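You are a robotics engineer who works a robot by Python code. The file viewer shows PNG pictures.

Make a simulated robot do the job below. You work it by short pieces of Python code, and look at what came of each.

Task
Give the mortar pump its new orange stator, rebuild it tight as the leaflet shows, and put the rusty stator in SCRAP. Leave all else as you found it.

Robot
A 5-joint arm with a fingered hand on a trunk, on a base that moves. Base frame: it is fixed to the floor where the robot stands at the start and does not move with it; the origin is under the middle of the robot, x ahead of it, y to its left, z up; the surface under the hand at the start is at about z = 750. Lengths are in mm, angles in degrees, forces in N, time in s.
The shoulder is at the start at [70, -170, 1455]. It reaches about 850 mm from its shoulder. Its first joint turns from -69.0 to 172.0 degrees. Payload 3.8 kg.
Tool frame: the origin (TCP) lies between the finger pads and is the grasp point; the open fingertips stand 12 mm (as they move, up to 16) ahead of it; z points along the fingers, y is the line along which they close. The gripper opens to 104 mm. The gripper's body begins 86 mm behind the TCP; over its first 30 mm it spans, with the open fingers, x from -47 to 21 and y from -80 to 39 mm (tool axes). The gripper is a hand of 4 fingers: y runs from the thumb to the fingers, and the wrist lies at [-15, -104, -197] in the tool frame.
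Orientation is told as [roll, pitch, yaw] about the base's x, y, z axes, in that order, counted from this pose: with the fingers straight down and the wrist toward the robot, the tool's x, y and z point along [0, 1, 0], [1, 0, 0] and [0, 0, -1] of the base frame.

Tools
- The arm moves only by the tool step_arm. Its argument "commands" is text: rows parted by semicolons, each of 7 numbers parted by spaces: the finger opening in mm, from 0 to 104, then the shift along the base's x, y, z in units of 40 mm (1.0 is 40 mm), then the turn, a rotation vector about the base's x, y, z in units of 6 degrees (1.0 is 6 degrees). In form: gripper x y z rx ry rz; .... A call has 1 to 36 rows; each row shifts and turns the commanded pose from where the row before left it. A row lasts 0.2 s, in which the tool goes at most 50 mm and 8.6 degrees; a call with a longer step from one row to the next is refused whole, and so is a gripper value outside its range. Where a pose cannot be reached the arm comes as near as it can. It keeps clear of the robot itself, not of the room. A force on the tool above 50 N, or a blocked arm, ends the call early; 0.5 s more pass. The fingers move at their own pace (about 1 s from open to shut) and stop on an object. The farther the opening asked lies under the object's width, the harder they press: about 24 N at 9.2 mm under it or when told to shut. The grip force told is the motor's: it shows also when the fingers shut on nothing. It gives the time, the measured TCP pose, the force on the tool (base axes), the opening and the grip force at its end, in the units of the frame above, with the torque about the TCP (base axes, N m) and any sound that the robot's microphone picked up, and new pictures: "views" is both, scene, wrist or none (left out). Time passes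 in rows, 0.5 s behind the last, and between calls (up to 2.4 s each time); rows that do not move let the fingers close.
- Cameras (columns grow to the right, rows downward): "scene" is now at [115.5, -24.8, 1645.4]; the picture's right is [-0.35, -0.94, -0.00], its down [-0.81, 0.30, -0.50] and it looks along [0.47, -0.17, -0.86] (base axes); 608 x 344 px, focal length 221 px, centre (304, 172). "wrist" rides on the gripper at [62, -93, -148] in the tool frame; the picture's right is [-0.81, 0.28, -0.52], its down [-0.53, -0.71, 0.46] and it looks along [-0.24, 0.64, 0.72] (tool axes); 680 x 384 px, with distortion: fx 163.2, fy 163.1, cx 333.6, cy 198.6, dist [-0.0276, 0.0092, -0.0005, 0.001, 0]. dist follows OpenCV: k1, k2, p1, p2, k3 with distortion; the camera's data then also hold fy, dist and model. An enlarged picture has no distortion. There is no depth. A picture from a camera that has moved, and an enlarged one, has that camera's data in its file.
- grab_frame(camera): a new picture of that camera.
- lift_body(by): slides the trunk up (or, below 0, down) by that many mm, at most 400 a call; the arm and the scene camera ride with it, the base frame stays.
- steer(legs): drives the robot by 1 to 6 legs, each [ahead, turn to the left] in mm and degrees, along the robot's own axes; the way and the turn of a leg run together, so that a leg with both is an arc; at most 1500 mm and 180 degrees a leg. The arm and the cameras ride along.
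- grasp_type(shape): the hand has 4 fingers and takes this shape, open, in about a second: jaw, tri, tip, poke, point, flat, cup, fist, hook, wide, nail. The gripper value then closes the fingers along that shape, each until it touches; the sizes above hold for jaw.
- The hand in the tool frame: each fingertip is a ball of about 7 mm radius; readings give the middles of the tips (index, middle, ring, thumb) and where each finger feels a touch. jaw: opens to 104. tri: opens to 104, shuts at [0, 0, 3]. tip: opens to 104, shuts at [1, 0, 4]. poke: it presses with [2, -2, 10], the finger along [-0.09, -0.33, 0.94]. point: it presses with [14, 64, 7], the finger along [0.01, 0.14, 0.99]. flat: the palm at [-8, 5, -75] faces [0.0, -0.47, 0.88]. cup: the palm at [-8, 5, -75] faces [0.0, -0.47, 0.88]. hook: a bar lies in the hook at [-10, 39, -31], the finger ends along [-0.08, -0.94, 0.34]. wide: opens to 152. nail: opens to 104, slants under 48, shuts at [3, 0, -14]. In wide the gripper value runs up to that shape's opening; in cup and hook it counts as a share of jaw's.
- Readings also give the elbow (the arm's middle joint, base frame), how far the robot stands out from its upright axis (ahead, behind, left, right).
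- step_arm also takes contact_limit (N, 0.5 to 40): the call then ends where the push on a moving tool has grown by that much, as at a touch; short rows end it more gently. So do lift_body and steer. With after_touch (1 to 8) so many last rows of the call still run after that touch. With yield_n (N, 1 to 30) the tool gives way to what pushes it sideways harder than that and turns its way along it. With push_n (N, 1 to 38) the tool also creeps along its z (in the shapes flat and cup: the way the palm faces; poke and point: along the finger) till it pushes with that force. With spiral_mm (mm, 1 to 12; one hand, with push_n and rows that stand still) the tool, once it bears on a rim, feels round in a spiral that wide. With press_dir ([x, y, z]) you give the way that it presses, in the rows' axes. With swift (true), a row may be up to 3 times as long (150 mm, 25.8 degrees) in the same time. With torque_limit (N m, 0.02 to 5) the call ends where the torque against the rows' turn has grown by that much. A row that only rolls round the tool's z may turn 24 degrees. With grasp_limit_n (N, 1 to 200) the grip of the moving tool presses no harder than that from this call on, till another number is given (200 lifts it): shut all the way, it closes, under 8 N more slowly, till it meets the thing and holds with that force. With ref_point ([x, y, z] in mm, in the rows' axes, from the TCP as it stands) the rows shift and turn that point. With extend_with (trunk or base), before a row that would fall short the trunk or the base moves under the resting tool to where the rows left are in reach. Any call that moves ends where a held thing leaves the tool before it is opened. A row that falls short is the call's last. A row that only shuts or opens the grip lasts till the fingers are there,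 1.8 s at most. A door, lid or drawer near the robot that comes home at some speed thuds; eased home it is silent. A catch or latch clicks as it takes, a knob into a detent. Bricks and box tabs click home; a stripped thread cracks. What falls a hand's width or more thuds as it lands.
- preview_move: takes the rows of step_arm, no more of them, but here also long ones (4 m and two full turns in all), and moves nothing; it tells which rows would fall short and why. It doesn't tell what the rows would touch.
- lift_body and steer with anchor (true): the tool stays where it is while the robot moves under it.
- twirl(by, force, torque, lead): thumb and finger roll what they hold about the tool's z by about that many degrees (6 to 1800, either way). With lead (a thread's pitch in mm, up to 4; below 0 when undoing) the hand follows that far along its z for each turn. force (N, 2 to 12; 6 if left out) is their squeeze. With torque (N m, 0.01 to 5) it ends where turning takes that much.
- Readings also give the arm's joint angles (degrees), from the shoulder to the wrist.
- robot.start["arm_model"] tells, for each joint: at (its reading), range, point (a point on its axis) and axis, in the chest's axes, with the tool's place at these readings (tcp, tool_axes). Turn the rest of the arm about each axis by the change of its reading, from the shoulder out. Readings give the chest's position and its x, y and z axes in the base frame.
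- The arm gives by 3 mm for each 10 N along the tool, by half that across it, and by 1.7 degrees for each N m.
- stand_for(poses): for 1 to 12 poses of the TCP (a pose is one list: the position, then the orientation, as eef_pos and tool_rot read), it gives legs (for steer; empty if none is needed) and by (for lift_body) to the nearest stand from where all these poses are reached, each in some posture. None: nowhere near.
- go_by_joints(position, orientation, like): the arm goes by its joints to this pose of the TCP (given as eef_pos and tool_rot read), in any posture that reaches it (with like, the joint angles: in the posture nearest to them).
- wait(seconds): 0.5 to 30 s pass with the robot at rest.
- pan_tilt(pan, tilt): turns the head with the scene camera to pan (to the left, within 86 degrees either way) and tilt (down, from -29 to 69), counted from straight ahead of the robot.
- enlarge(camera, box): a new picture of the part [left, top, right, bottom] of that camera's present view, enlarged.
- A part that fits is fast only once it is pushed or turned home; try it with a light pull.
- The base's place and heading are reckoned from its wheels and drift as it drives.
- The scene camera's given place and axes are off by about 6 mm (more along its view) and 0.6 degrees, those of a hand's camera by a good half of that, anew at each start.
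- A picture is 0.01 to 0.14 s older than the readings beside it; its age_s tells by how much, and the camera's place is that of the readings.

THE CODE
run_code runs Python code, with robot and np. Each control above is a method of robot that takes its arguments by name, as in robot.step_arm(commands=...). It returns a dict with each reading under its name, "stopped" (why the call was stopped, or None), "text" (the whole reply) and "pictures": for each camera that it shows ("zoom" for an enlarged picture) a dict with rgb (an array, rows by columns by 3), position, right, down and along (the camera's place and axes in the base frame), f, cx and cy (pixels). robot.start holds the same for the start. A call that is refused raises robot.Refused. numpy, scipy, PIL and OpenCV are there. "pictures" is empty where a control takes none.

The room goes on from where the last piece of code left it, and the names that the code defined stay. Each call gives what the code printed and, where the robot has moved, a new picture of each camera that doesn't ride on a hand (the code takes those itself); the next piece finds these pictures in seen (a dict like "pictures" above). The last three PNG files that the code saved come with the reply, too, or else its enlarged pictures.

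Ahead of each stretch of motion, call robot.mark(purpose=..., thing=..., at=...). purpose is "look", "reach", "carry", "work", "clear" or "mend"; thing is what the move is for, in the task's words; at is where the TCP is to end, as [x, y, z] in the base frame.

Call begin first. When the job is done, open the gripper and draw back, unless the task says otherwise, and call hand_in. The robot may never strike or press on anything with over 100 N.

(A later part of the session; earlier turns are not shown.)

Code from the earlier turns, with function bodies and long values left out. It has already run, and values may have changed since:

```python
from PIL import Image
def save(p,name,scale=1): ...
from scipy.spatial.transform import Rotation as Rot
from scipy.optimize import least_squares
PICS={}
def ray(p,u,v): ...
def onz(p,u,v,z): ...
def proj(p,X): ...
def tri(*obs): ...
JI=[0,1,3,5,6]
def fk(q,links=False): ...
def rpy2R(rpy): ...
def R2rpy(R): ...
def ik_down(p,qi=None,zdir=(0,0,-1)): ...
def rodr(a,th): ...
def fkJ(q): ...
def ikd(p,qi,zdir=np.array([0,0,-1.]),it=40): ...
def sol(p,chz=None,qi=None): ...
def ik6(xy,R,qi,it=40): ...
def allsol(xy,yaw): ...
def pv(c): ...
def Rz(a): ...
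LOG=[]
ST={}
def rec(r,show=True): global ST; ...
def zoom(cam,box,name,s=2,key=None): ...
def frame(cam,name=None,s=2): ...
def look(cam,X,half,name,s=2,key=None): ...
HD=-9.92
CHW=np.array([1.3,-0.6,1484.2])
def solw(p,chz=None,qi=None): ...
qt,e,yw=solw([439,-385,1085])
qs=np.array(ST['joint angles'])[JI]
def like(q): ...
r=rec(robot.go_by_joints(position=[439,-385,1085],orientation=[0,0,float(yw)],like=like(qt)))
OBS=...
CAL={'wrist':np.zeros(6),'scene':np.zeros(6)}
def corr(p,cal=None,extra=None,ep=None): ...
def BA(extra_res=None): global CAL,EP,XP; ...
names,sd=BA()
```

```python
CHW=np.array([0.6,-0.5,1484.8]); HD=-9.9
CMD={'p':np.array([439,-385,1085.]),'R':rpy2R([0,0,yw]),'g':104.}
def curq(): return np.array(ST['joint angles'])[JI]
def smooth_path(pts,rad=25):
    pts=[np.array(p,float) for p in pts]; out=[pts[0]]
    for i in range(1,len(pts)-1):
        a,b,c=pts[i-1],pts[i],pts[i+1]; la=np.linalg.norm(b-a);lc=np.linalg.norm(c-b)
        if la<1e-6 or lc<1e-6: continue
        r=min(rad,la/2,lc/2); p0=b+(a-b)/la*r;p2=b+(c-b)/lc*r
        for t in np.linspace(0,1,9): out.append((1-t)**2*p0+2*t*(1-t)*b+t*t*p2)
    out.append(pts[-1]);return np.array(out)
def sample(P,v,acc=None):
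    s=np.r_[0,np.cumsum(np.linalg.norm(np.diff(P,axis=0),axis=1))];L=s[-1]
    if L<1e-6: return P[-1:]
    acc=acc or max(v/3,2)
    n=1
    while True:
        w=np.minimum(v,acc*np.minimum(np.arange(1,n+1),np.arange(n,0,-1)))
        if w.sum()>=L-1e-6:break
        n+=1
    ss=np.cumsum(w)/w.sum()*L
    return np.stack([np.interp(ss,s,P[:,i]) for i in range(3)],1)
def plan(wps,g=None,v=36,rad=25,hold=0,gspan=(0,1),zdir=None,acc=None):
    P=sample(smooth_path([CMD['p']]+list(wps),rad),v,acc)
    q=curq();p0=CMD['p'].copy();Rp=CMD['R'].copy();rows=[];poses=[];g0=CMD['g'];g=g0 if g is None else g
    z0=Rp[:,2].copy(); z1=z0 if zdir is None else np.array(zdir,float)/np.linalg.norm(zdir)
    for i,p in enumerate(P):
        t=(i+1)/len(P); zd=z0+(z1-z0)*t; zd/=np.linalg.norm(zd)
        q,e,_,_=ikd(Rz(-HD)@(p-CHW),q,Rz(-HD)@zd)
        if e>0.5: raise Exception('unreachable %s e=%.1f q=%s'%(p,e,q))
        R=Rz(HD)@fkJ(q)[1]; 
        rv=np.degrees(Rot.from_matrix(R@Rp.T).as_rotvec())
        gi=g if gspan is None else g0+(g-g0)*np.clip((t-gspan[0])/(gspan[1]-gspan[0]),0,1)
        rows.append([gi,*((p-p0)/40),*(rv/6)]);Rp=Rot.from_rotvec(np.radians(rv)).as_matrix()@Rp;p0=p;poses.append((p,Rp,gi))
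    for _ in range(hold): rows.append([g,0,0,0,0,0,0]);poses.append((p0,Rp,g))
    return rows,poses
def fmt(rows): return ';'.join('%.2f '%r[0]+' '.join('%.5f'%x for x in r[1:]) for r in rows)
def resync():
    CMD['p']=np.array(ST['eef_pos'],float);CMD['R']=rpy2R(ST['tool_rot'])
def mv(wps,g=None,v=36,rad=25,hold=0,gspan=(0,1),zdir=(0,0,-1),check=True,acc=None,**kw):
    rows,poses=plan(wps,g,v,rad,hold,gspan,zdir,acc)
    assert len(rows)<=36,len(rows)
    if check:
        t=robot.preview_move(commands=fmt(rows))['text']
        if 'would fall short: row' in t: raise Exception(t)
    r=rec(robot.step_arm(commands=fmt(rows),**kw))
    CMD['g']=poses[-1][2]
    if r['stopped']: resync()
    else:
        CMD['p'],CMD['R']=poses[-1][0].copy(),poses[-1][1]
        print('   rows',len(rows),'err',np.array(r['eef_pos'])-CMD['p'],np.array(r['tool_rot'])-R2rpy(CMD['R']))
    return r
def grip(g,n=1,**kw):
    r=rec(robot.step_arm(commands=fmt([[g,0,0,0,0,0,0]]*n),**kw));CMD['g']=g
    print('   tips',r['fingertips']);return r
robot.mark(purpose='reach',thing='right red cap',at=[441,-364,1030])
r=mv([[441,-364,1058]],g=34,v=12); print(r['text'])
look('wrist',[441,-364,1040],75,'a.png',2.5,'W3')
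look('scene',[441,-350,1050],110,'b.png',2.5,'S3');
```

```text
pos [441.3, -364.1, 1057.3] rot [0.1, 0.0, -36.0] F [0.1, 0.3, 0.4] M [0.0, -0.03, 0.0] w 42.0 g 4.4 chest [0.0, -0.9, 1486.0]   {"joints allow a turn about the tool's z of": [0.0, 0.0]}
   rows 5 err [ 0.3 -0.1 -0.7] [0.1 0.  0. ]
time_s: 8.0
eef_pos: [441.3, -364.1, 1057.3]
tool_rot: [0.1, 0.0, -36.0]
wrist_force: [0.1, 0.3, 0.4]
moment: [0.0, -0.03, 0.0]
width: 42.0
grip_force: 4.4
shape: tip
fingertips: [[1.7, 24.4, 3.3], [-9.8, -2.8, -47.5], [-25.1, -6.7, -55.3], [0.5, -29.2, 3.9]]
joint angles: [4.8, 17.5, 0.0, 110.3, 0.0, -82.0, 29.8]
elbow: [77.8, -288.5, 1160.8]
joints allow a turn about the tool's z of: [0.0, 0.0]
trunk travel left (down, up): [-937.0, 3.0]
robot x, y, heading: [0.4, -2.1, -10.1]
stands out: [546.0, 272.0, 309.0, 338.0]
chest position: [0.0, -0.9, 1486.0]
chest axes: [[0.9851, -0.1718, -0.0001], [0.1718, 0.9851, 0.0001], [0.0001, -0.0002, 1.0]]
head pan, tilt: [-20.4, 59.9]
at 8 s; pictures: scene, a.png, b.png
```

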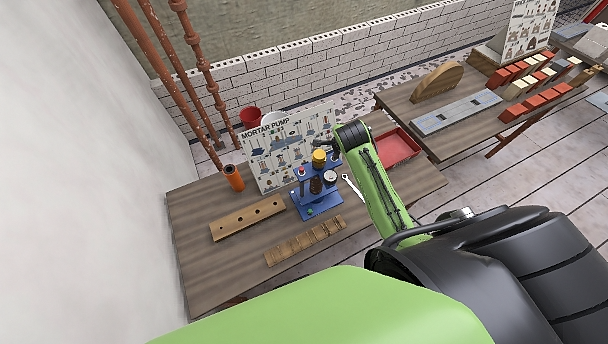

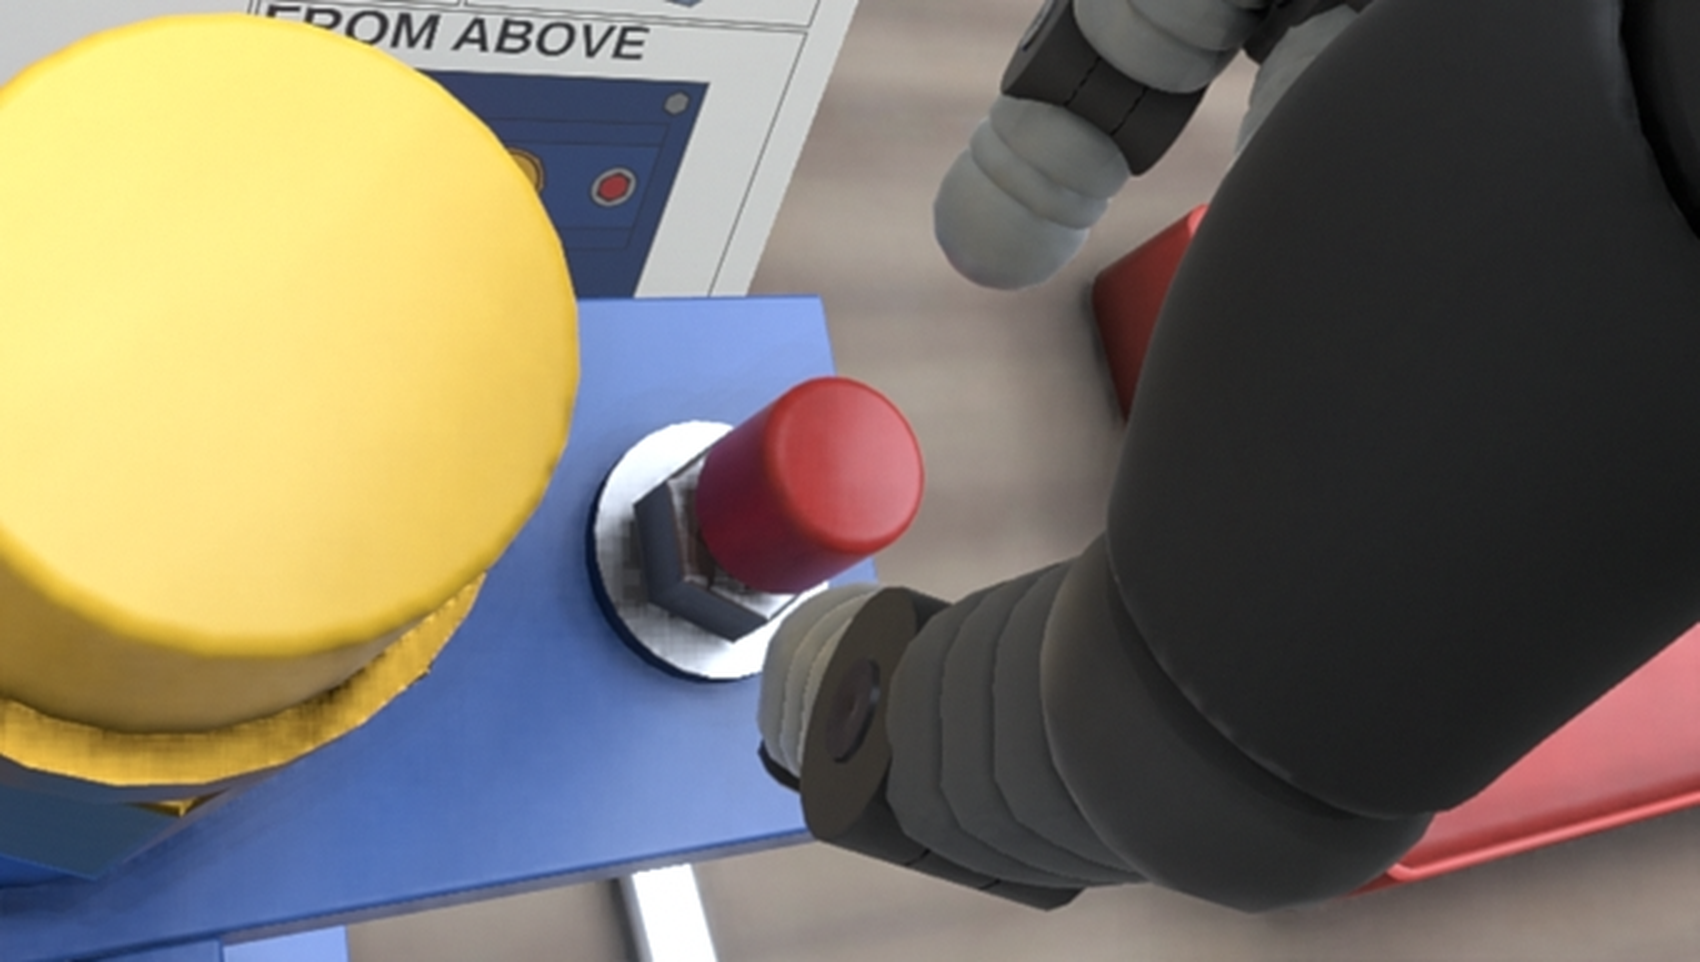

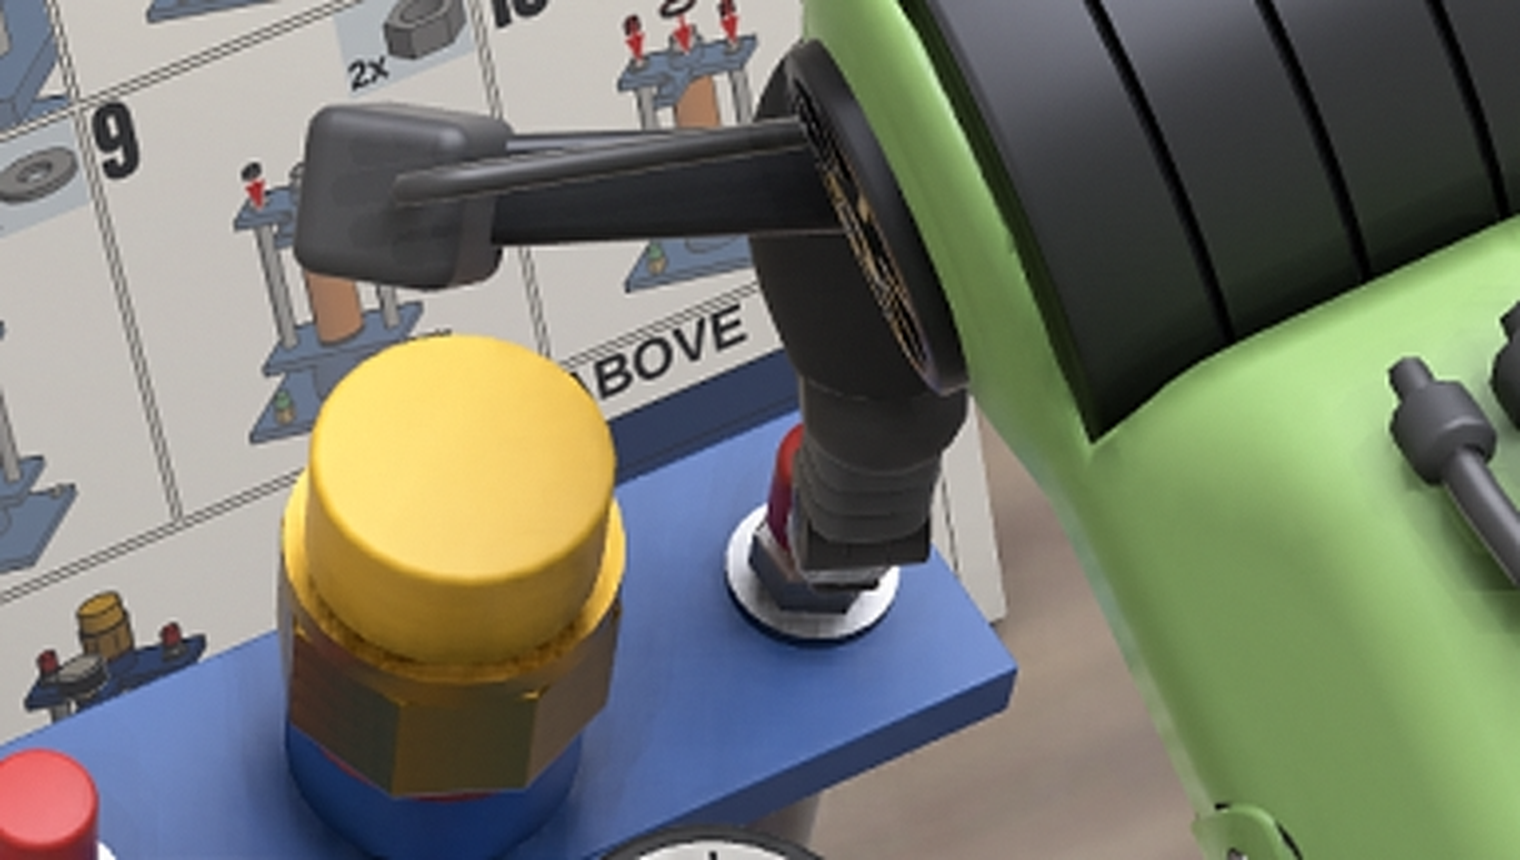

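```python
from PIL import ImageDraw
def tool2w(v,st=None):
    st=st or ST; return np.array(st['eef_pos'])+np.array(v,float)@rpy2R(st['tool_rot']).T
def circ(c,r,n=48): 
    a=np.linspace(0,2*np.pi,n+1);return np.array(c)+r*np.stack([np.cos(a),np.sin(a),0*a],1)
def overlay(p,name,curves=(),balls=(),pts=()):
    pc=corr(p);im=Image.fromarray(p['rgb']);s=p['s'];im=im.resize((int(im.width*s),int(im.height*s)),Image.LANCZOS);d=ImageDraw.Draw(im)
    for c in curves: d.line([tuple(x) for x in proj(pc,c)],fill=(0,255,0),width=1)
    for c,r in balls:
        v=c-pc['position'];v/=np.linalg.norm(v);e1=np.cross(v,[0,0,1]);e1/=np.linalg.norm(e1);e2=np.cross(v,e1);a=np.linspace(0,2*np.pi,41)[:,None]
        d.line([tuple(x) for x in proj(pc,c+r*(np.cos(a)*e1+np.sin(a)*e2))],fill=(0,255,255),width=1)
    for c in pts:
        u,v=proj(pc,c);d.line([(u-8,v),(u+8,v)],fill=(255,0,255));d.line([(u,v-8),(u,v+8)],fill=(255,0,255))
    im.save(name)
r=rec(robot.wait(seconds=0.5));print(r['fingertips'],r['width'])
p=look('wrist',[441,-364,1040],75,None,2.5,'W3')
OBS['W3']=dict(capR=(843,466),farR=(820,295),bNR=(346,926)) ; OBS['W3'].pop('bNR')
OBS['S3']=dict(nearR=(1016,669))
names,sd=BA(); print(XP['capR'],XP['capL'],XP['nearR'])
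c=XP['capR'];zf=XP['nearR'][2]
overlay(p,'a.png',[circ(c,8),circ([c[0],c[1],zf+2.5],14),circ(c-[0,0,16],8)],[(tool2w(r['fingertips'][0]),7),(tool2w(r['fingertips'][3]),7)],[XP['farR'],XP['nearR']])
```

```text
pos [441.3, -364.0, 1057.5] rot [0.1, 0.0, -36.0] F [0.5, -0.3, -0.6] M [0.0, 0.03, -0.03] w 30.3 g 0.1 chest [-0.2, -0.9, 1486.0]   {'mean force': [-0.25, -0.35, 0.31]}
[[-0.5, 24.3, 4.2], [-8.9, -2.9, -46.4], [-25.1, -6.7, -55.3], [0.1, -25.5, 3.3]] 30.3
rms 0.57 {'wrist': [-0.6, -0.1, -3.93, -0.4, 0.08, 0.19], 'scene': [2.98, 1.25, 5.01, 0.39, -0.12, -0.39]} [0.12, 0.85, 0.07] sd [1.78, 1.62, 3.5, 0.17, 0.16, 0.15]
[ 441.1 -364.1 1036.7] [ 449.  -234.3 1036.8] [ 412.3 -382.6 1005.4]
at 9 s; pictures: scene, a.png
```

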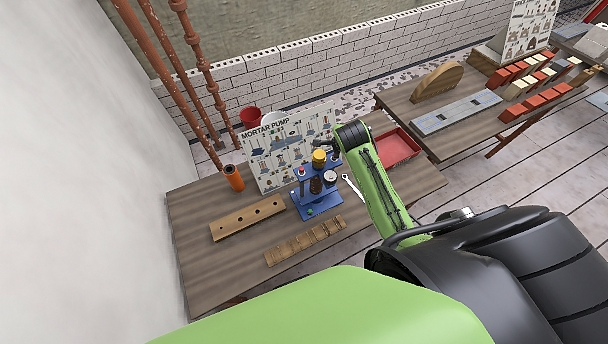

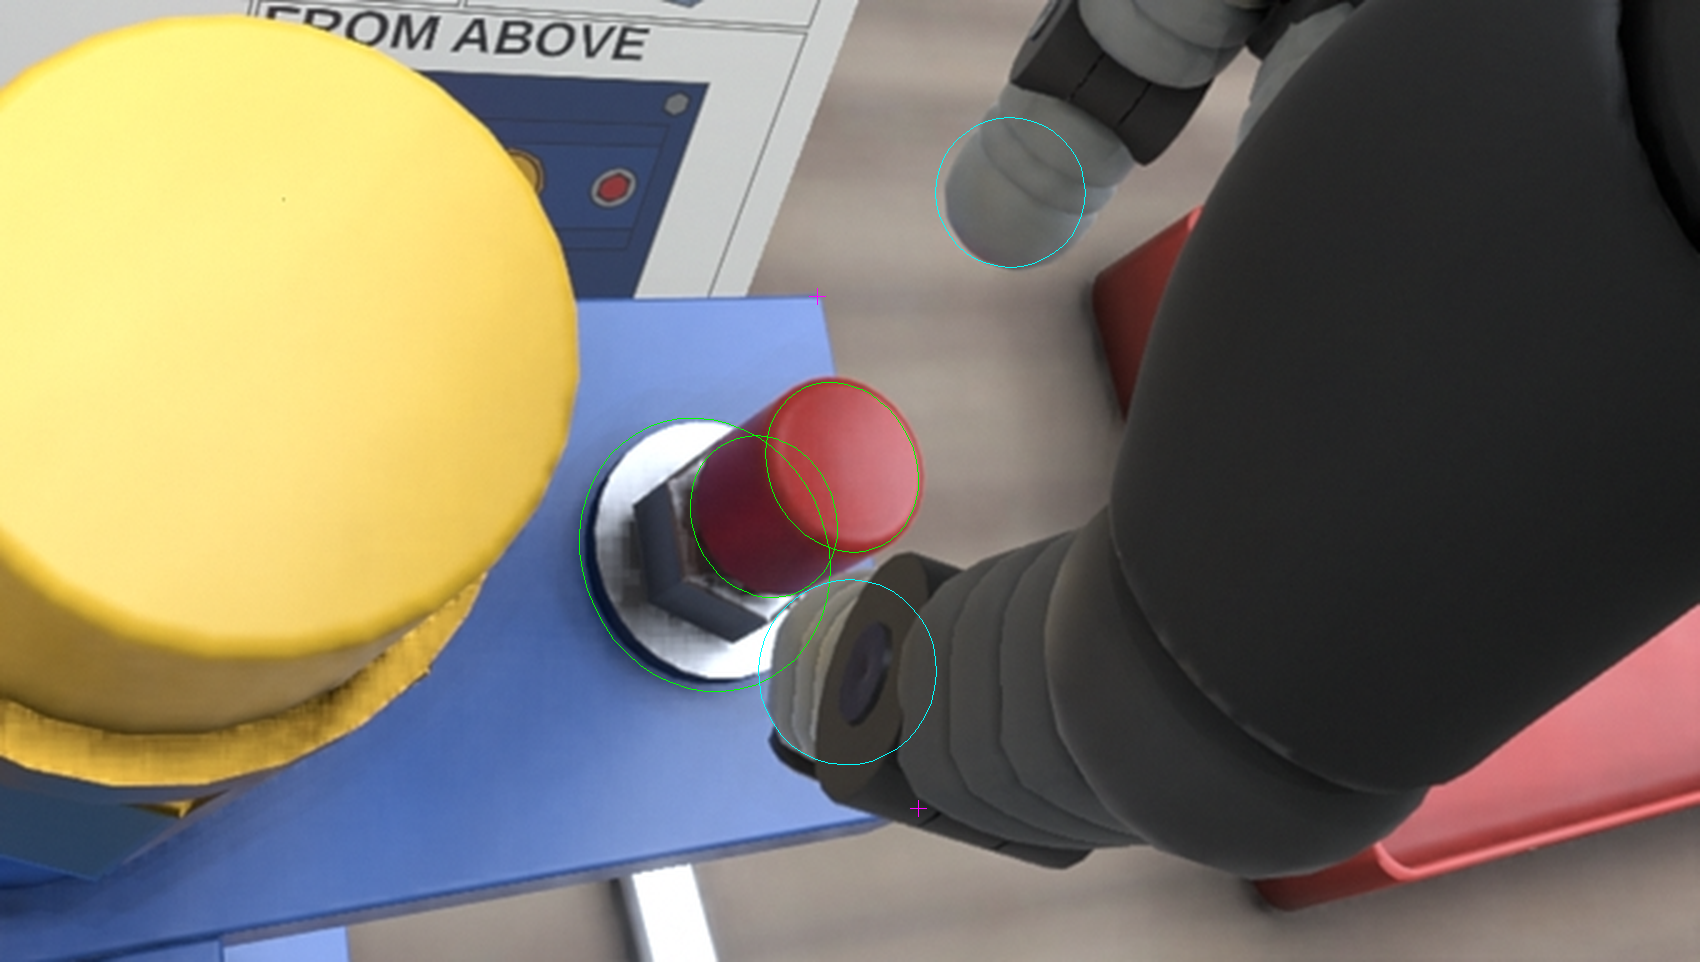

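```python
r=mv([[441.0,-364.1,1033.0]],v=10,contact_limit=6)
r=grip(0,3,grasp_limit_n=14); print(r['text'])
p=look('wrist',[441,-364,1030],60,None,2.5,'W4')
overlay(p,'a.png',[circ(c,8)],[(tool2w(r['fingertips'][0]),7),(tool2w(r['fingertips'][3]),7)],[XP['farR'],XP['nearR']])
```

```text
pos [440.7, -363.5, 1031.7] rot [0.2, 0.1, -34.8] F [-0.3, -0.1, 0.3] M [-0.01, 0.0, -0.04] w 32.4 g 0.0 chest [-0.1, -0.9, 1486.0]   {"joints allow a turn about the tool's z of": [0.0, 0.0]}
   rows 5 err [-0.3  0.6 -1.3] [ 0.2  0.1 -0.1]
pos [441.7, -364.8, 1032.0] rot [0.3, 0.0, -34.8] F [3.0, -0.1, 0.0] M [-0.03, -0.02, 0.04] w 9.8 g 13.9 chest [0.5, -1.2, 1485.7]   {'mean force': [1.3, -0.77, 0.01], 'touch': [[0.0, 8.6, 3.8], None, None, [-0.1, -7.5, 1.6]], "joints allow a turn about the tool's z of": [0.0, 0.0]}
   tips [[1.1, 13.3, 4.1], [-8.1, -2.0, -55.5], [-25.3, -6.0, -64.5], [0.4, -12.1, 2.8]]
time_s: 12.2
eef_pos: [441.7, -364.8, 1032.0]
tool_rot: [0.3, 0.0, -34.8]
wrist_force: [3.0, -0.1, 0.0]
mean force: [1.3, -0.77, 0.01]
moment: [-0.03, -0.02, 0.04]
width: 9.8
grip_force: 13.9
shape: tip
fingertips: [[1.1, 13.3, 4.1], [-8.1, -2.0, -55.5], [-25.3, -6.0, -64.5], [0.4, -12.1, 2.8]]
touch: [[0.0, 8.6, 3.8], -, -, [-0.1, -7.5, 1.6]]
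joint angles: [3.4, 16.9, 0.0, 106.5, 0.0, -76.6, 29.1]
elbow: [73.4, -285.4, 1165.3]
joints allow a turn about the tool's z of: [0.0, 0.0]
trunk travel left (down, up): [-937.0, 3.0]
robot x, y, heading: [0.4, -2.1, -10.1]
stands out: [541.0, 272.0, 309.0, 338.0]
chest position: [0.5, -1.2, 1485.7]
chest axes: [[0.9851, -0.1718, -0.0007], [0.1718, 0.9851, 0.0005], [0.0006, -0.0006, 1.0]]
head pan, tilt: [-20.4, 59.9]
at 12 s; pictures: scene, a.png
```

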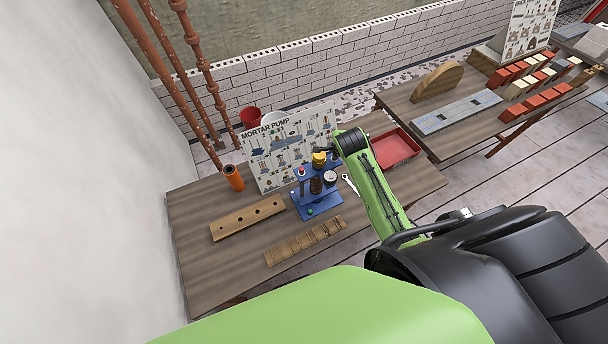

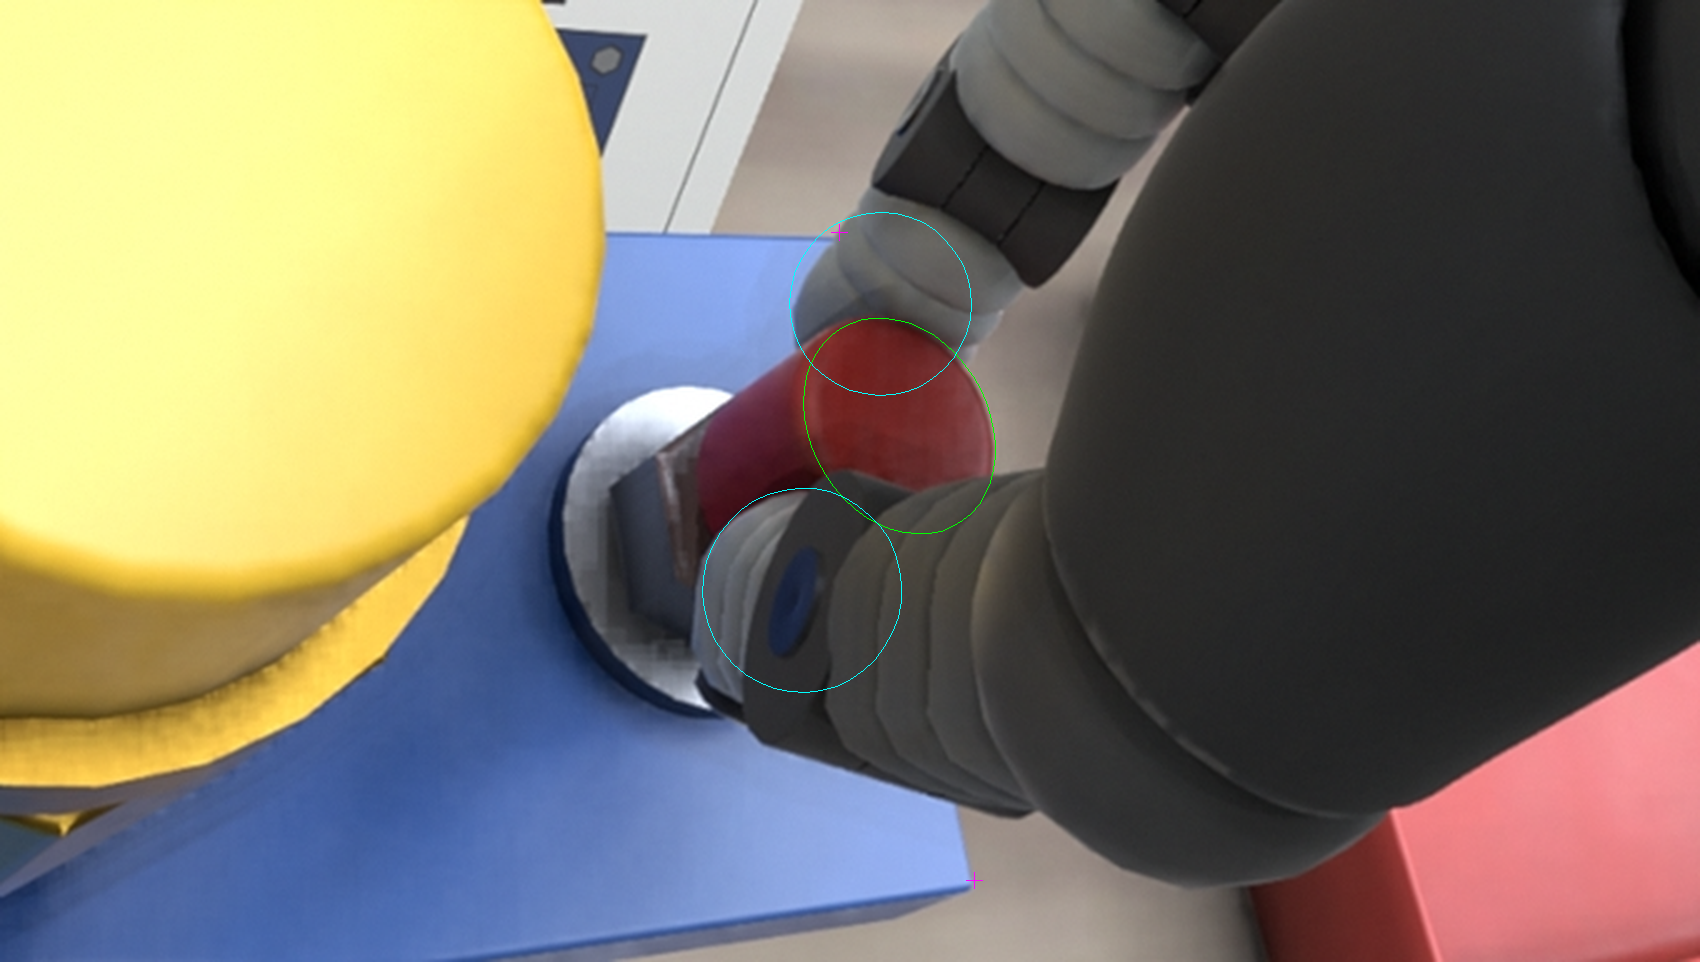

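```python
robot.mark(purpose='work',thing='right red cap',at=[441.7,-364.8,1058])
CAPR_GRIP=dict(ST)
r=mv([[441.4,-364.6,1039]],v=2,acc=2,contact_limit=20)
r=mv([[441.4,-364.6,1058]],v=6,contact_limit=20)
p=look('wrist',[441,-364,1040],60,'a.png',2.5,'W5')
```

```text
pos [441.5, -364.7, 1038.2] rot [0.2, -0.1, -34.9] F [1.7, -1.9, -1.2] M [0.0, -0.03, 0.04] w 9.7 g 14.2 chest [-0.7, 0.1, 1486.2]   {'touch': [[0.2, 9.2, 3.1], None, None, [1.2, -7.4, 2.0]], "joints allow a turn about the tool's z of": [0.0, 0.0], 'heard': 'pop'}
   rows 4 err [ 0.1 -0.1 -0.8] [ 0.2 -0.1  0.2]
pos [441.0, -363.8, 1056.5] rot [0.1, -0.1, -36.0] F [0.6, -0.4, 0.2] M [0.03, 0.02, 0.0] w 9.7 g 13.7 chest [-0.4, 0.3, 1486.1]   {'touch': [[-0.5, 7.7, 4.6], None, None, [0.9, -7.5, 2.4]], "joints allow a turn about the tool's z of": [0.0, 0.0]}
   rows 6 err [-0.4  0.8 -1.5] [ 0.1 -0.1  0.1]
at 15 s; pictures: scene, a.png
```

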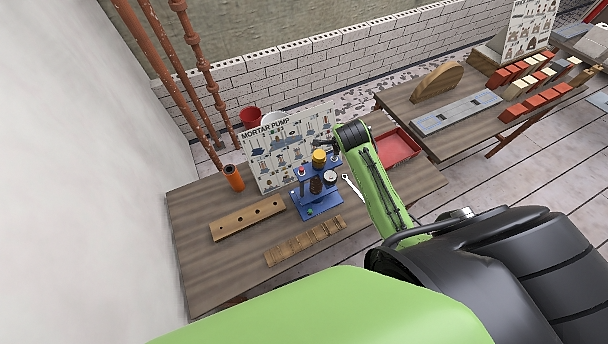

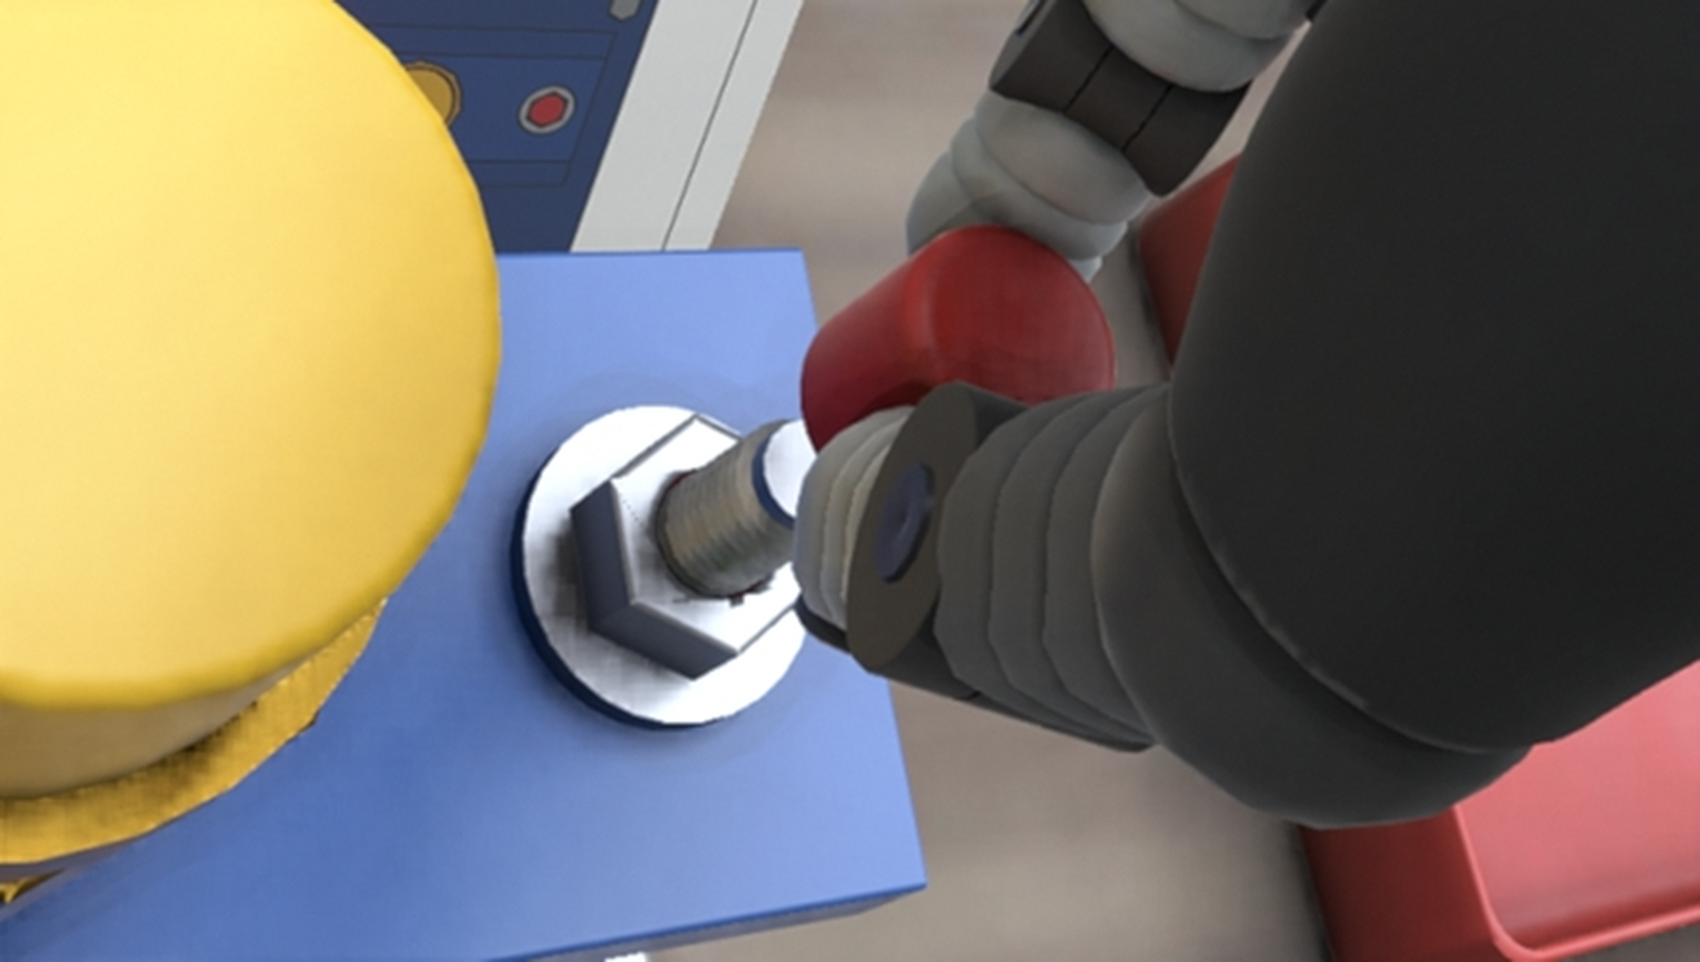

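```python
robot.mark(purpose='carry',thing='right red cap',at=[305,-390,762])
r=mv([[425,-385,1066],[310,-400,1040],[305,-390,775]],v=44,rad=70)
r=mv([[305,-390,755]],v=2,acc=2,contact_limit=2.5)
p=look('wrist',[305,-390,755],60,'a.png',2,'W6')
```

```text
pos [304.3, -389.4, 774.9] rot [-0.1, 0.1, -30.1] F [-0.1, -0.2, -0.4] M [0.01, 0.0, -0.03] w 9.7 g 13.3 chest [-0.6, 0.3, 1486.1]   {'touch': [[0.4, 9.1, 4.2], None, None, [-0.8, -6.8, 2.2]], "joints allow a turn about the tool's z of": [0.0, 0.0]}
   rows 11 err [-0.7  0.6 -0.1] [-0.1  0.1 -0. ]
pos [304.3, -389.2, 762.9] rot [-0.1, 0.2, -30.1] F [0.7, 0.3, 0.4] M [0.01, 0.02, 0.0] w 9.9 g 13.5 chest [-0.6, 0.3, 1486.1] STOP: stopped in row 8: the force on the tool changed by as much as was asked; the commanded pose now lies on the row's line, as far along as the tool got {'touch': [[-0.6, 8.5, 3.5], None, None, [0.4, -7.1, 2.4]], "joints allow a turn about the tool's z of": [0.0, 0.0], 'stopped in row 8': "the force on the tool changed by as much as was asked; the commanded pose now lies on the row's line, as far along as the tool got"}
at 20 s; pictures: scene, a.png
```

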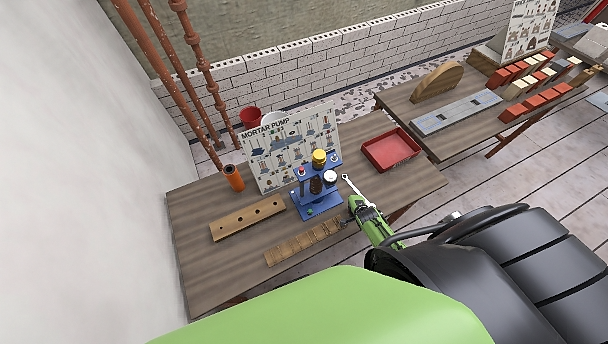

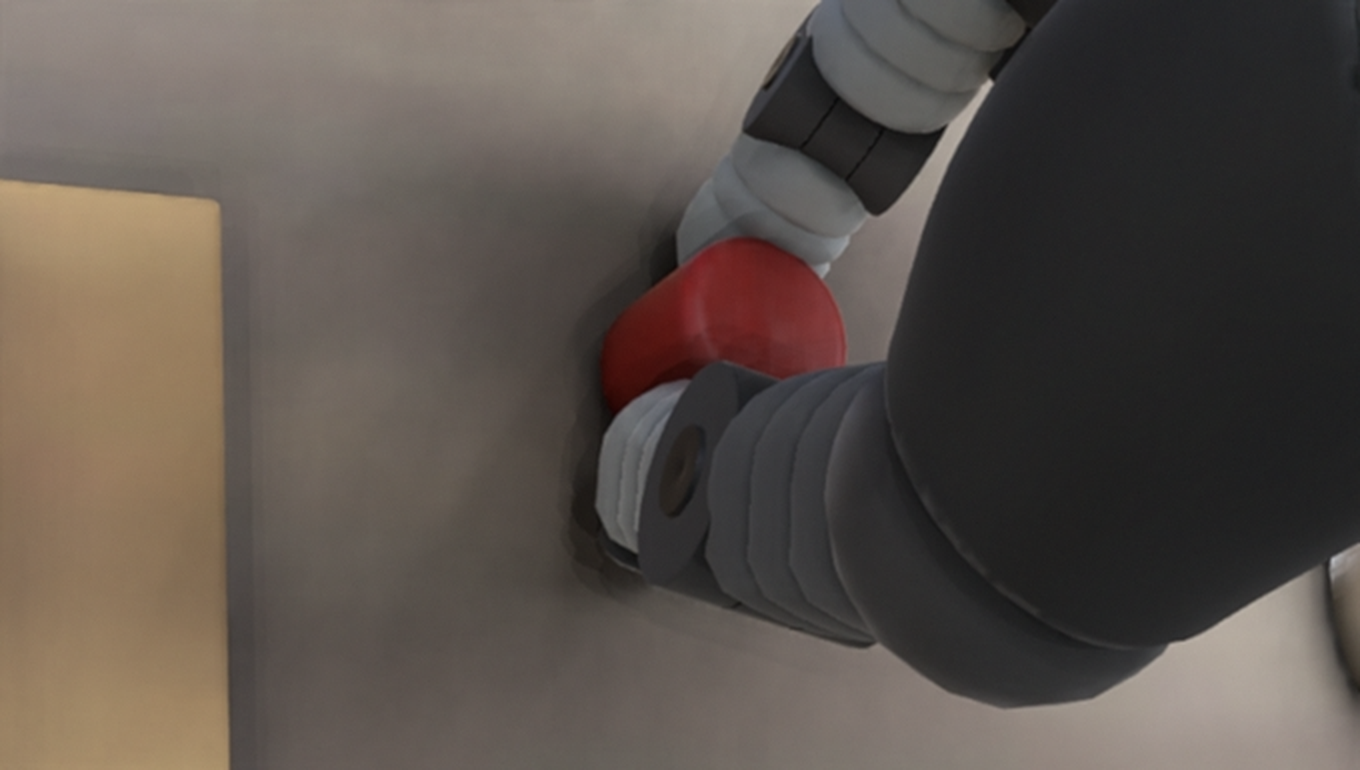

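```python
def mv(wps,g=None,v=36,rad=25,hold=0,gspan=(0,1),zdir=(0,0,-1),check=True,acc=None,pre=0,**kw):
    if pre: g0=CMD['g'];CMD['g']=g
    rows,poses=plan(wps,g,v,rad,hold,gspan,zdir,acc)
    if pre: rows=[[g,0,0,0,0,0,0]]*pre+rows;poses=[(CMD['p'],CMD['R'],g)]*pre+poses
    assert len(rows)<=36,len(rows)
    if check:
        t=robot.preview_move(commands=fmt(rows))['text']
        if 'would fall short: row' in t: raise Exception(t)
    p0,R0_=CMD['p'].copy(),CMD['R'].copy()
    r=rec(robot.step_arm(commands=fmt(rows),**kw))
    CMD['g']=poses[-1][2]
    if r['stopped']:
        PP=[(p0,R0_,0)]+poses;m=np.array(r['eef_pos']);best=None
        for a,b in zip(PP[:-1],PP[1:]):
            d=b[0]-a[0];L=d@d
            if L<1e-9:continue
            t=np.clip((m-a[0])@d/L,0,1);x=a[0]+t*d;e=np.linalg.norm(x-m)
            if best is None or e<best[0]: best=(e,x,Rot.from_rotvec(t*Rot.from_matrix(b[1]@a[1].T).as_rotvec()).as_matrix()@a[1])
        if best and "row's line" in r['stopped']: CMD['p'],CMD['R']=best[1],best[2]
        else: resync()
    else:
        CMD['p'],CMD['R']=poses[-1][0].copy(),poses[-1][1]
        print('   rows',len(rows),'err',np.array(r['eef_pos'])-CMD['p'],np.array(r['tool_rot'])-R2rpy(CMD['R']))
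    return r
def rec(r,show=True):
    global ST
    ST=r; LOG.append({k:v for k,v in r.items() if k!='pictures'})
    if show:
        ex={k:v for k,v in r.items() if not k.startswith(('joints allow','stopped')) and k not in ('text','pictures','time_s','eef_pos','tool_rot','wrist_force','moment','width','grip_force','shape','fingertips','joint angles','elbow','trunk travel left (down, up)','robot x, y, heading','stands out','chest position','chest axes','head pan, tilt')}
        print('pos',r.get('eef_pos'),'rot',r.get('tool_rot'),'F',r.get('wrist_force'),'M',r.get('moment'),'w',r.get('width'),'g',r.get('grip_force'),'chz',r.get('chest position')[2],'STOP:' if r.get('stopped') else '',(r.get('stopped') or '')[:150],ex or '')
    return r
CMD['p']=np.array([305,-390,762.9]);CMD['R']=rpy2R([0,0,solw(CMD['p'])[2]])
PARK={'capR':np.array([305,-390,762.9])}
robot.mark(purpose='clear',thing='right red cap',at=[305,-390,800])
grip(32,2)
robot.mark(purpose='reach',thing='left red cap',at=[450,-235,1032])
r=mv([[305,-390,820],[305,-375,1085],[420,-240,1085],[450,-235,1056]],v=46,rad=60)
p=look('wrist',[449,-245,1030],75,'a.png',2.5,'W7')
look('scene',[305,-390,760],80,'b.png',2);
```

```text
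pos [304.2, -389.3, 762.7] rot [-0.1, 0.2, -30.1] F [0.7, 0.4, 0.5] M [0.02, 0.01, 0.03] w 34.7 g 0.0 chz 1486.1   {'mean force': [0.0, 0.03, 0.35]}
   tips [[-0.4, 24.0, 4.5], [-9.5, -3.1, -48.3], [-24.9, -6.9, -55.3], [-0.9, -24.4, 2.9]]
Traceback (most recent call last):
  File "code25", line 38, in <module>
    r=mv([[305,-390,820],[305,-375,1085],[420,-240,1085],[450,-235,1056]],v=46,rad=60)
  File "code25", line 11, in mv
    r=rec(robot.step_arm(commands=fmt(rows),**kw))
          ~~~~~~~~~~~~~~^^^^^^^^^^^^^^^^^^^^^^^^^
Refused: row 10 steps farther than a row can; nothing moved
at 21 s; pictures: scene
```

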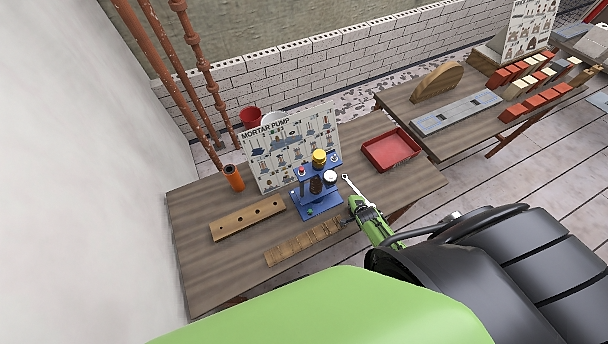

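```python
def plan(wps,g=None,v=36,rad=25,hold=0,gspan=(0,1),zdir=None,acc=None):
    path=smooth_path([CMD['p']]+list(wps),rad)
    while True:
        P=sample(path,v,acc)
        q=curq();p0=CMD['p'].copy();Rp=CMD['R'].copy();rows=[];poses=[];g0=CMD['g'];g=g0 if g is None else g
        z0=Rp[:,2].copy(); z1=z0 if zdir is None else np.array(zdir,float)/np.linalg.norm(zdir); mx=0
        for i,p in enumerate(P):
            t=(i+1)/len(P); zd=z0+(z1-z0)*t; zd/=np.linalg.norm(zd)
            q,e,_,_=ikd(Rz(-HD)@(p-CHW),q,Rz(-HD)@zd)
            if e>0.5: raise Exception('unreachable %s e=%.1f q=%s'%(p,e,q))
            R=Rz(HD)@fkJ(q)[1]
            rv=np.degrees(Rot.from_matrix(R@Rp.T).as_rotvec()); mx=max(mx,np.linalg.norm(rv))
            gi=g if gspan is None else g0+(g-g0)*np.clip((t-gspan[0])/(gspan[1]-gspan[0]),0,1)
            rows.append([gi,*((p-p0)/40),*(rv/6)]);Rp=Rot.from_rotvec(np.radians(rv)).as_matrix()@Rp;p0=p;poses.append((p,Rp,gi))
        if mx<8.3 or v<3: break
        v*=0.88
    for _ in range(hold): rows.append([g,0,0,0,0,0,0]);poses.append((p0,Rp,g))
    return rows,poses
W=[[305,-390,820],[320,-370,1080],[420,-240,1085],[450,-235,1056]]
rows,poses=plan(W,v=46,rad=60)
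for p_,R_,g_ in poses: print(p_,R2rpy(R_)[2].round(1))
r=mv(W,v=46,rad=60)
p=look('wrist',[449,-245,1030],75,'a.png',2.5,'W7')
look('scene',[305,-390,760],80,'b.png',2);
```

```text
[ 305. -390.  774.] -30.0
[ 305.  -390.   796.3] -30.5
[ 305.7 -389.   829.7] -31.3
[ 307.5 -386.7  863. ] -32.2
[ 309.4 -384.1  896.2] -33.5
[ 311.3 -381.6  929.5] -35.2
[ 313.2 -379.   962.8] -37.3
[ 315.2 -376.5  996. ] -40.1
[ 317.4 -373.4 1029.2] -43.3
[ 325.2 -363.3 1059.6] -44.1
[ 341.8 -341.7 1077.9] -39.3
[ 361.9 -315.5 1082.1] -31.9
[ 382.3 -289.  1083.1] -24.7
[ 402.7 -262.5 1084.1] -17.8
[ 425.8 -240.5 1078.1] -11.9
[ 442.  -236.3 1063.7] -10.4
[ 450. -235. 1056.] -9.8
pos [450.5, -235.0, 1055.2] rot [0.1, 0.2, -9.9] F [0.6, 0.0, 0.5] M [-0.04, 0.01, 0.01] w 34.6 g 0.0 chz 1486.1   
   rows 17 err [ 0.5  0.  -0.8] [ 0.1  0.2 -0.1]
at 25 s; pictures: scene, a.png, b.png
```

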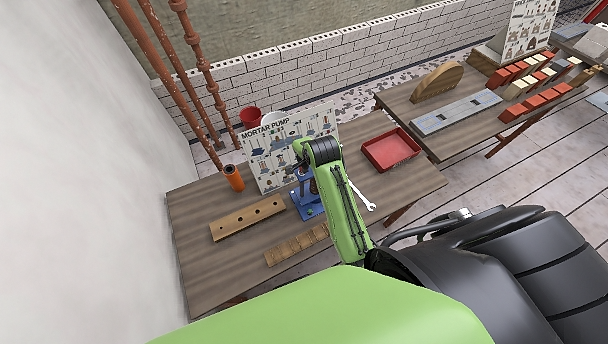

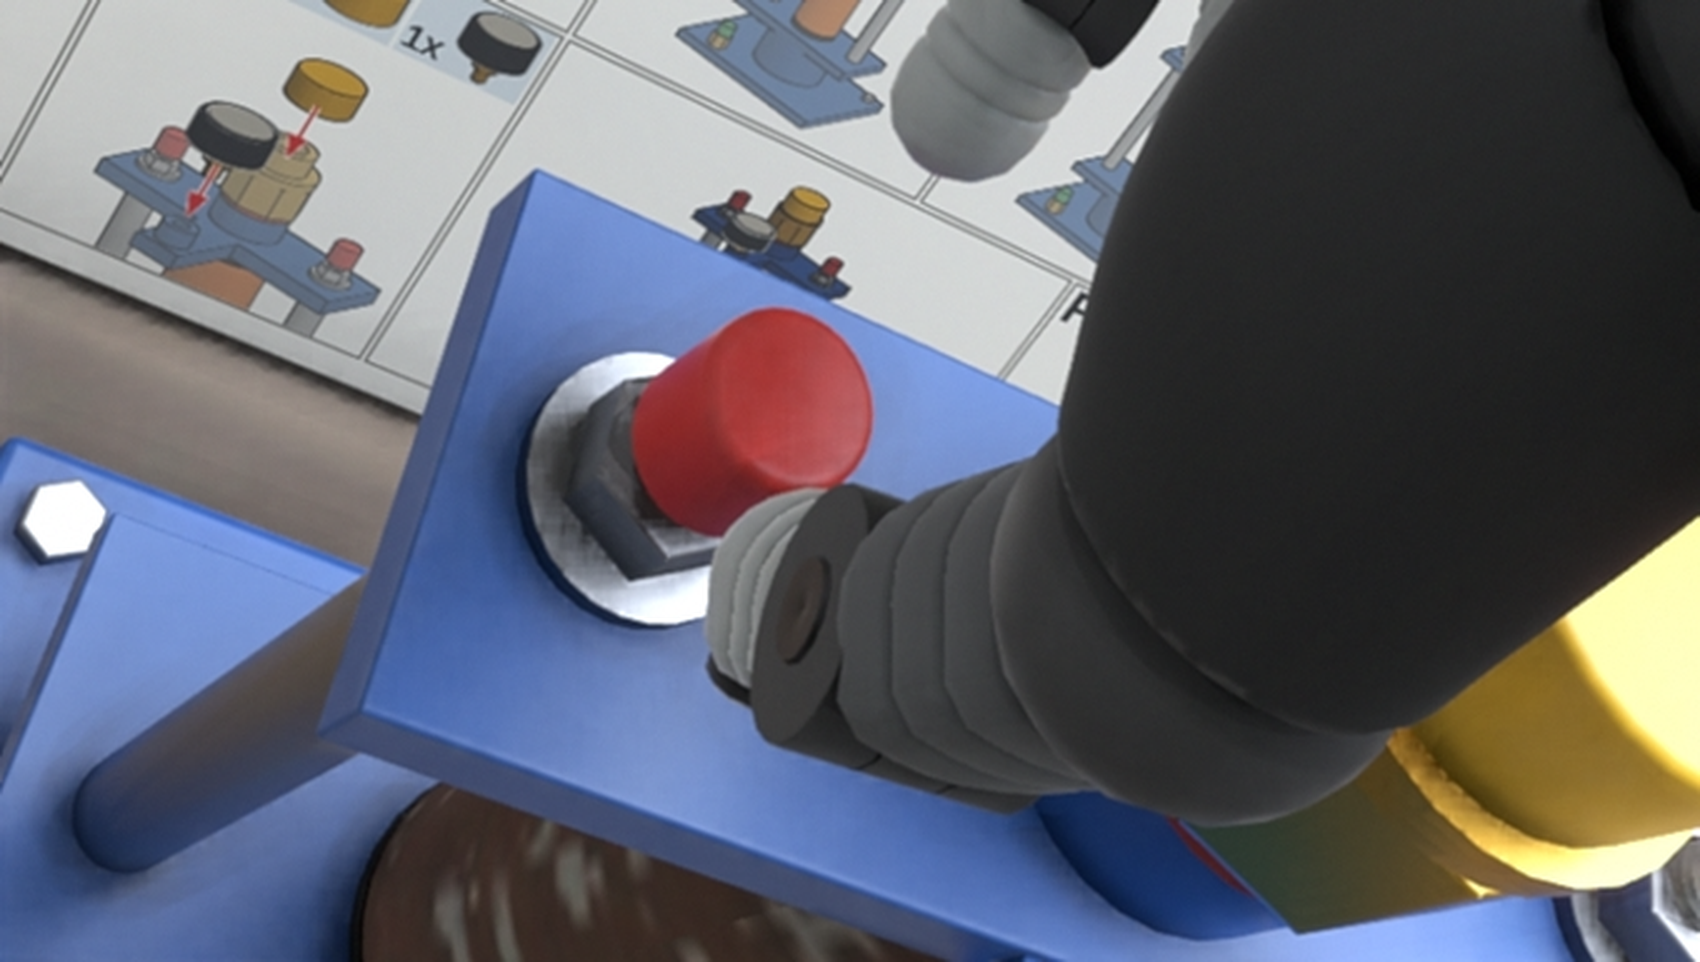

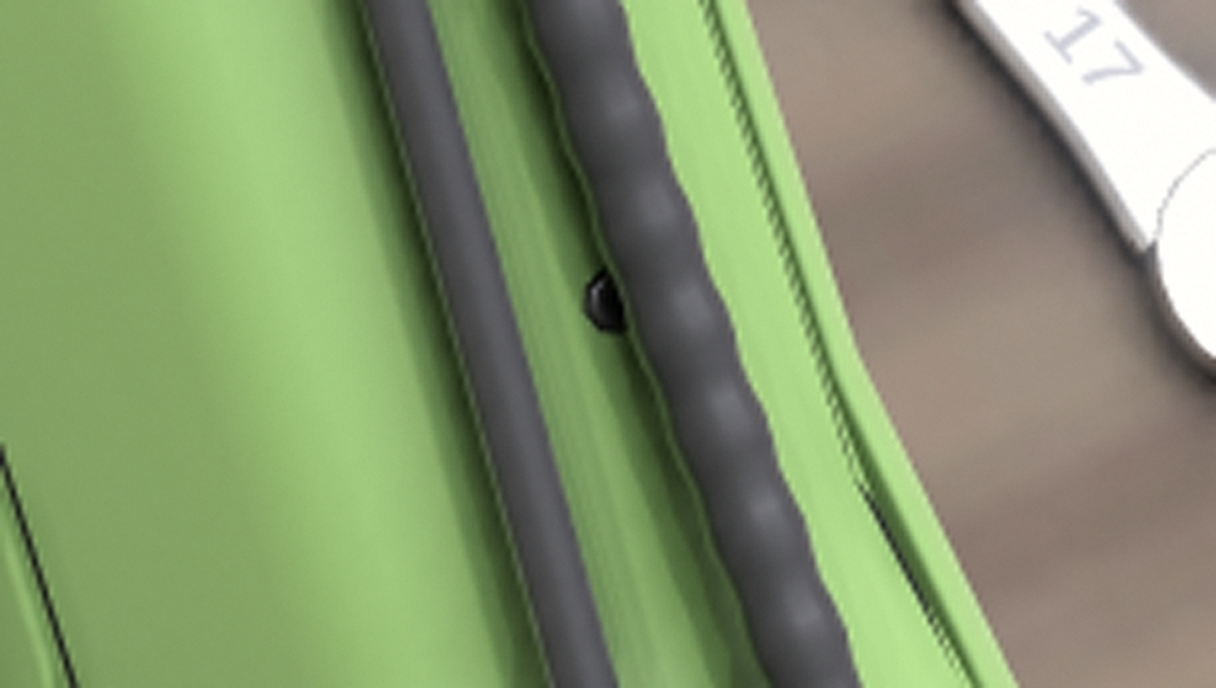

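```python
OBS['W7']=dict(capL=(796,397),farL=(537,170),nearL=(362,712),boltL=(62,518),mFL=(112,513))
OBS['W5']=dict(farR=(801,248),nearR=(927,884))
print(ST['fingertips'])
def tipres(cal,key,tip,uv):
    p=PICS[key];X=p['tcp']+rpy2R(p['rot'])@np.array(tip);o,d=ray(corr(p,cal),*uv);return np.cross(X-o,d)/0.6
def extra(cal,P):
    return np.r_[(P['capR'][:2]-[442.1,-365.1])/0.6,tipres(cal,'W3',[0,24.3,4.2],(1020,193)),tipres(cal,'W7',[0,24.1,4.2],(965,107))]
names,sd=BA(extra)
for n,s in zip(names,sd): print(n,XP[n],s)
```

```text
[[-0.4, 24.0, 4.5], [-9.4, -4.6, -47.3], [-24.9, -6.9, -55.3], [-0.9, -24.4, 2.9]]
rms 0.58 {'wrist': [-1.08, -0.05, -1.48, -0.35, 0.12, 0.11], 'scene': [3.3, 1.67, 9.28, 0.43, -0.1, -0.51]} [-0.06, 0.41, 0.06] sd [0.67, 0.65, 1.14, 0.13, 0.14, 0.1]
bNL [ 366.8 -196.1  760.3] [1.  1.1 1.8]
bNR [ 355.5 -393.9  760.3] [0.9 0.9 1.8]
boltL [ 504.6 -217.1  769.8] [2.6 1.4 6.8]
boltR [ 496.2 -387.6  766. ] [ 6.8  2.2 12.1]
capL [ 449.9 -235.3 1034.8] [0.6 0.6 1.1]
capR [ 442.1 -365.  1034.8] [0.4 0.5 1.1]
farL [ 478.6 -216.9 1003.7] [0.6 0.6 1.1]
farR [ 469.  -386.6 1003.7] [0.5 0.6 1.1]
gauge [ 370.8 -296.  1053.5] [0.6 0.6 1.1]
green [ 382.6 -236.   793.9] [0.8 0.8 1.6]
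inL [ 418.8 -283.9 1003.7] [0.6 0.6 1.1]
inR [ 417.  -313.6 1003.7] [0.6 0.6 1.1]
mFL [ 491.5 -217.2  821.4] [2.5 1.4 6.9]
mNL [ 408.6 -213.   821.8] [0.8 0.9 1.5]
mNR [ 398.7 -381.8  821.8] [0.8 0.8 1.5]
nearL [ 422.9 -214.  1003.7] [0.6 0.6 1.1]
nearR [ 413.6 -383.6 1003.7] [0.5 0.5 1.1]
ring [ 457.6 -470.2  762.3] [1.5 1.2 3.1]
tabL [ 356.8 -280.4 1003.7] [0.7 0.6 1.1]
tabR [ 356.1 -310.  1003.6] [0.6 0.6 1.1]
yellow [ 443.2 -298.1 1081.6] [ 8.9  7.  15.5]
at 25 s; pictures: none, as the robot has not moved
```

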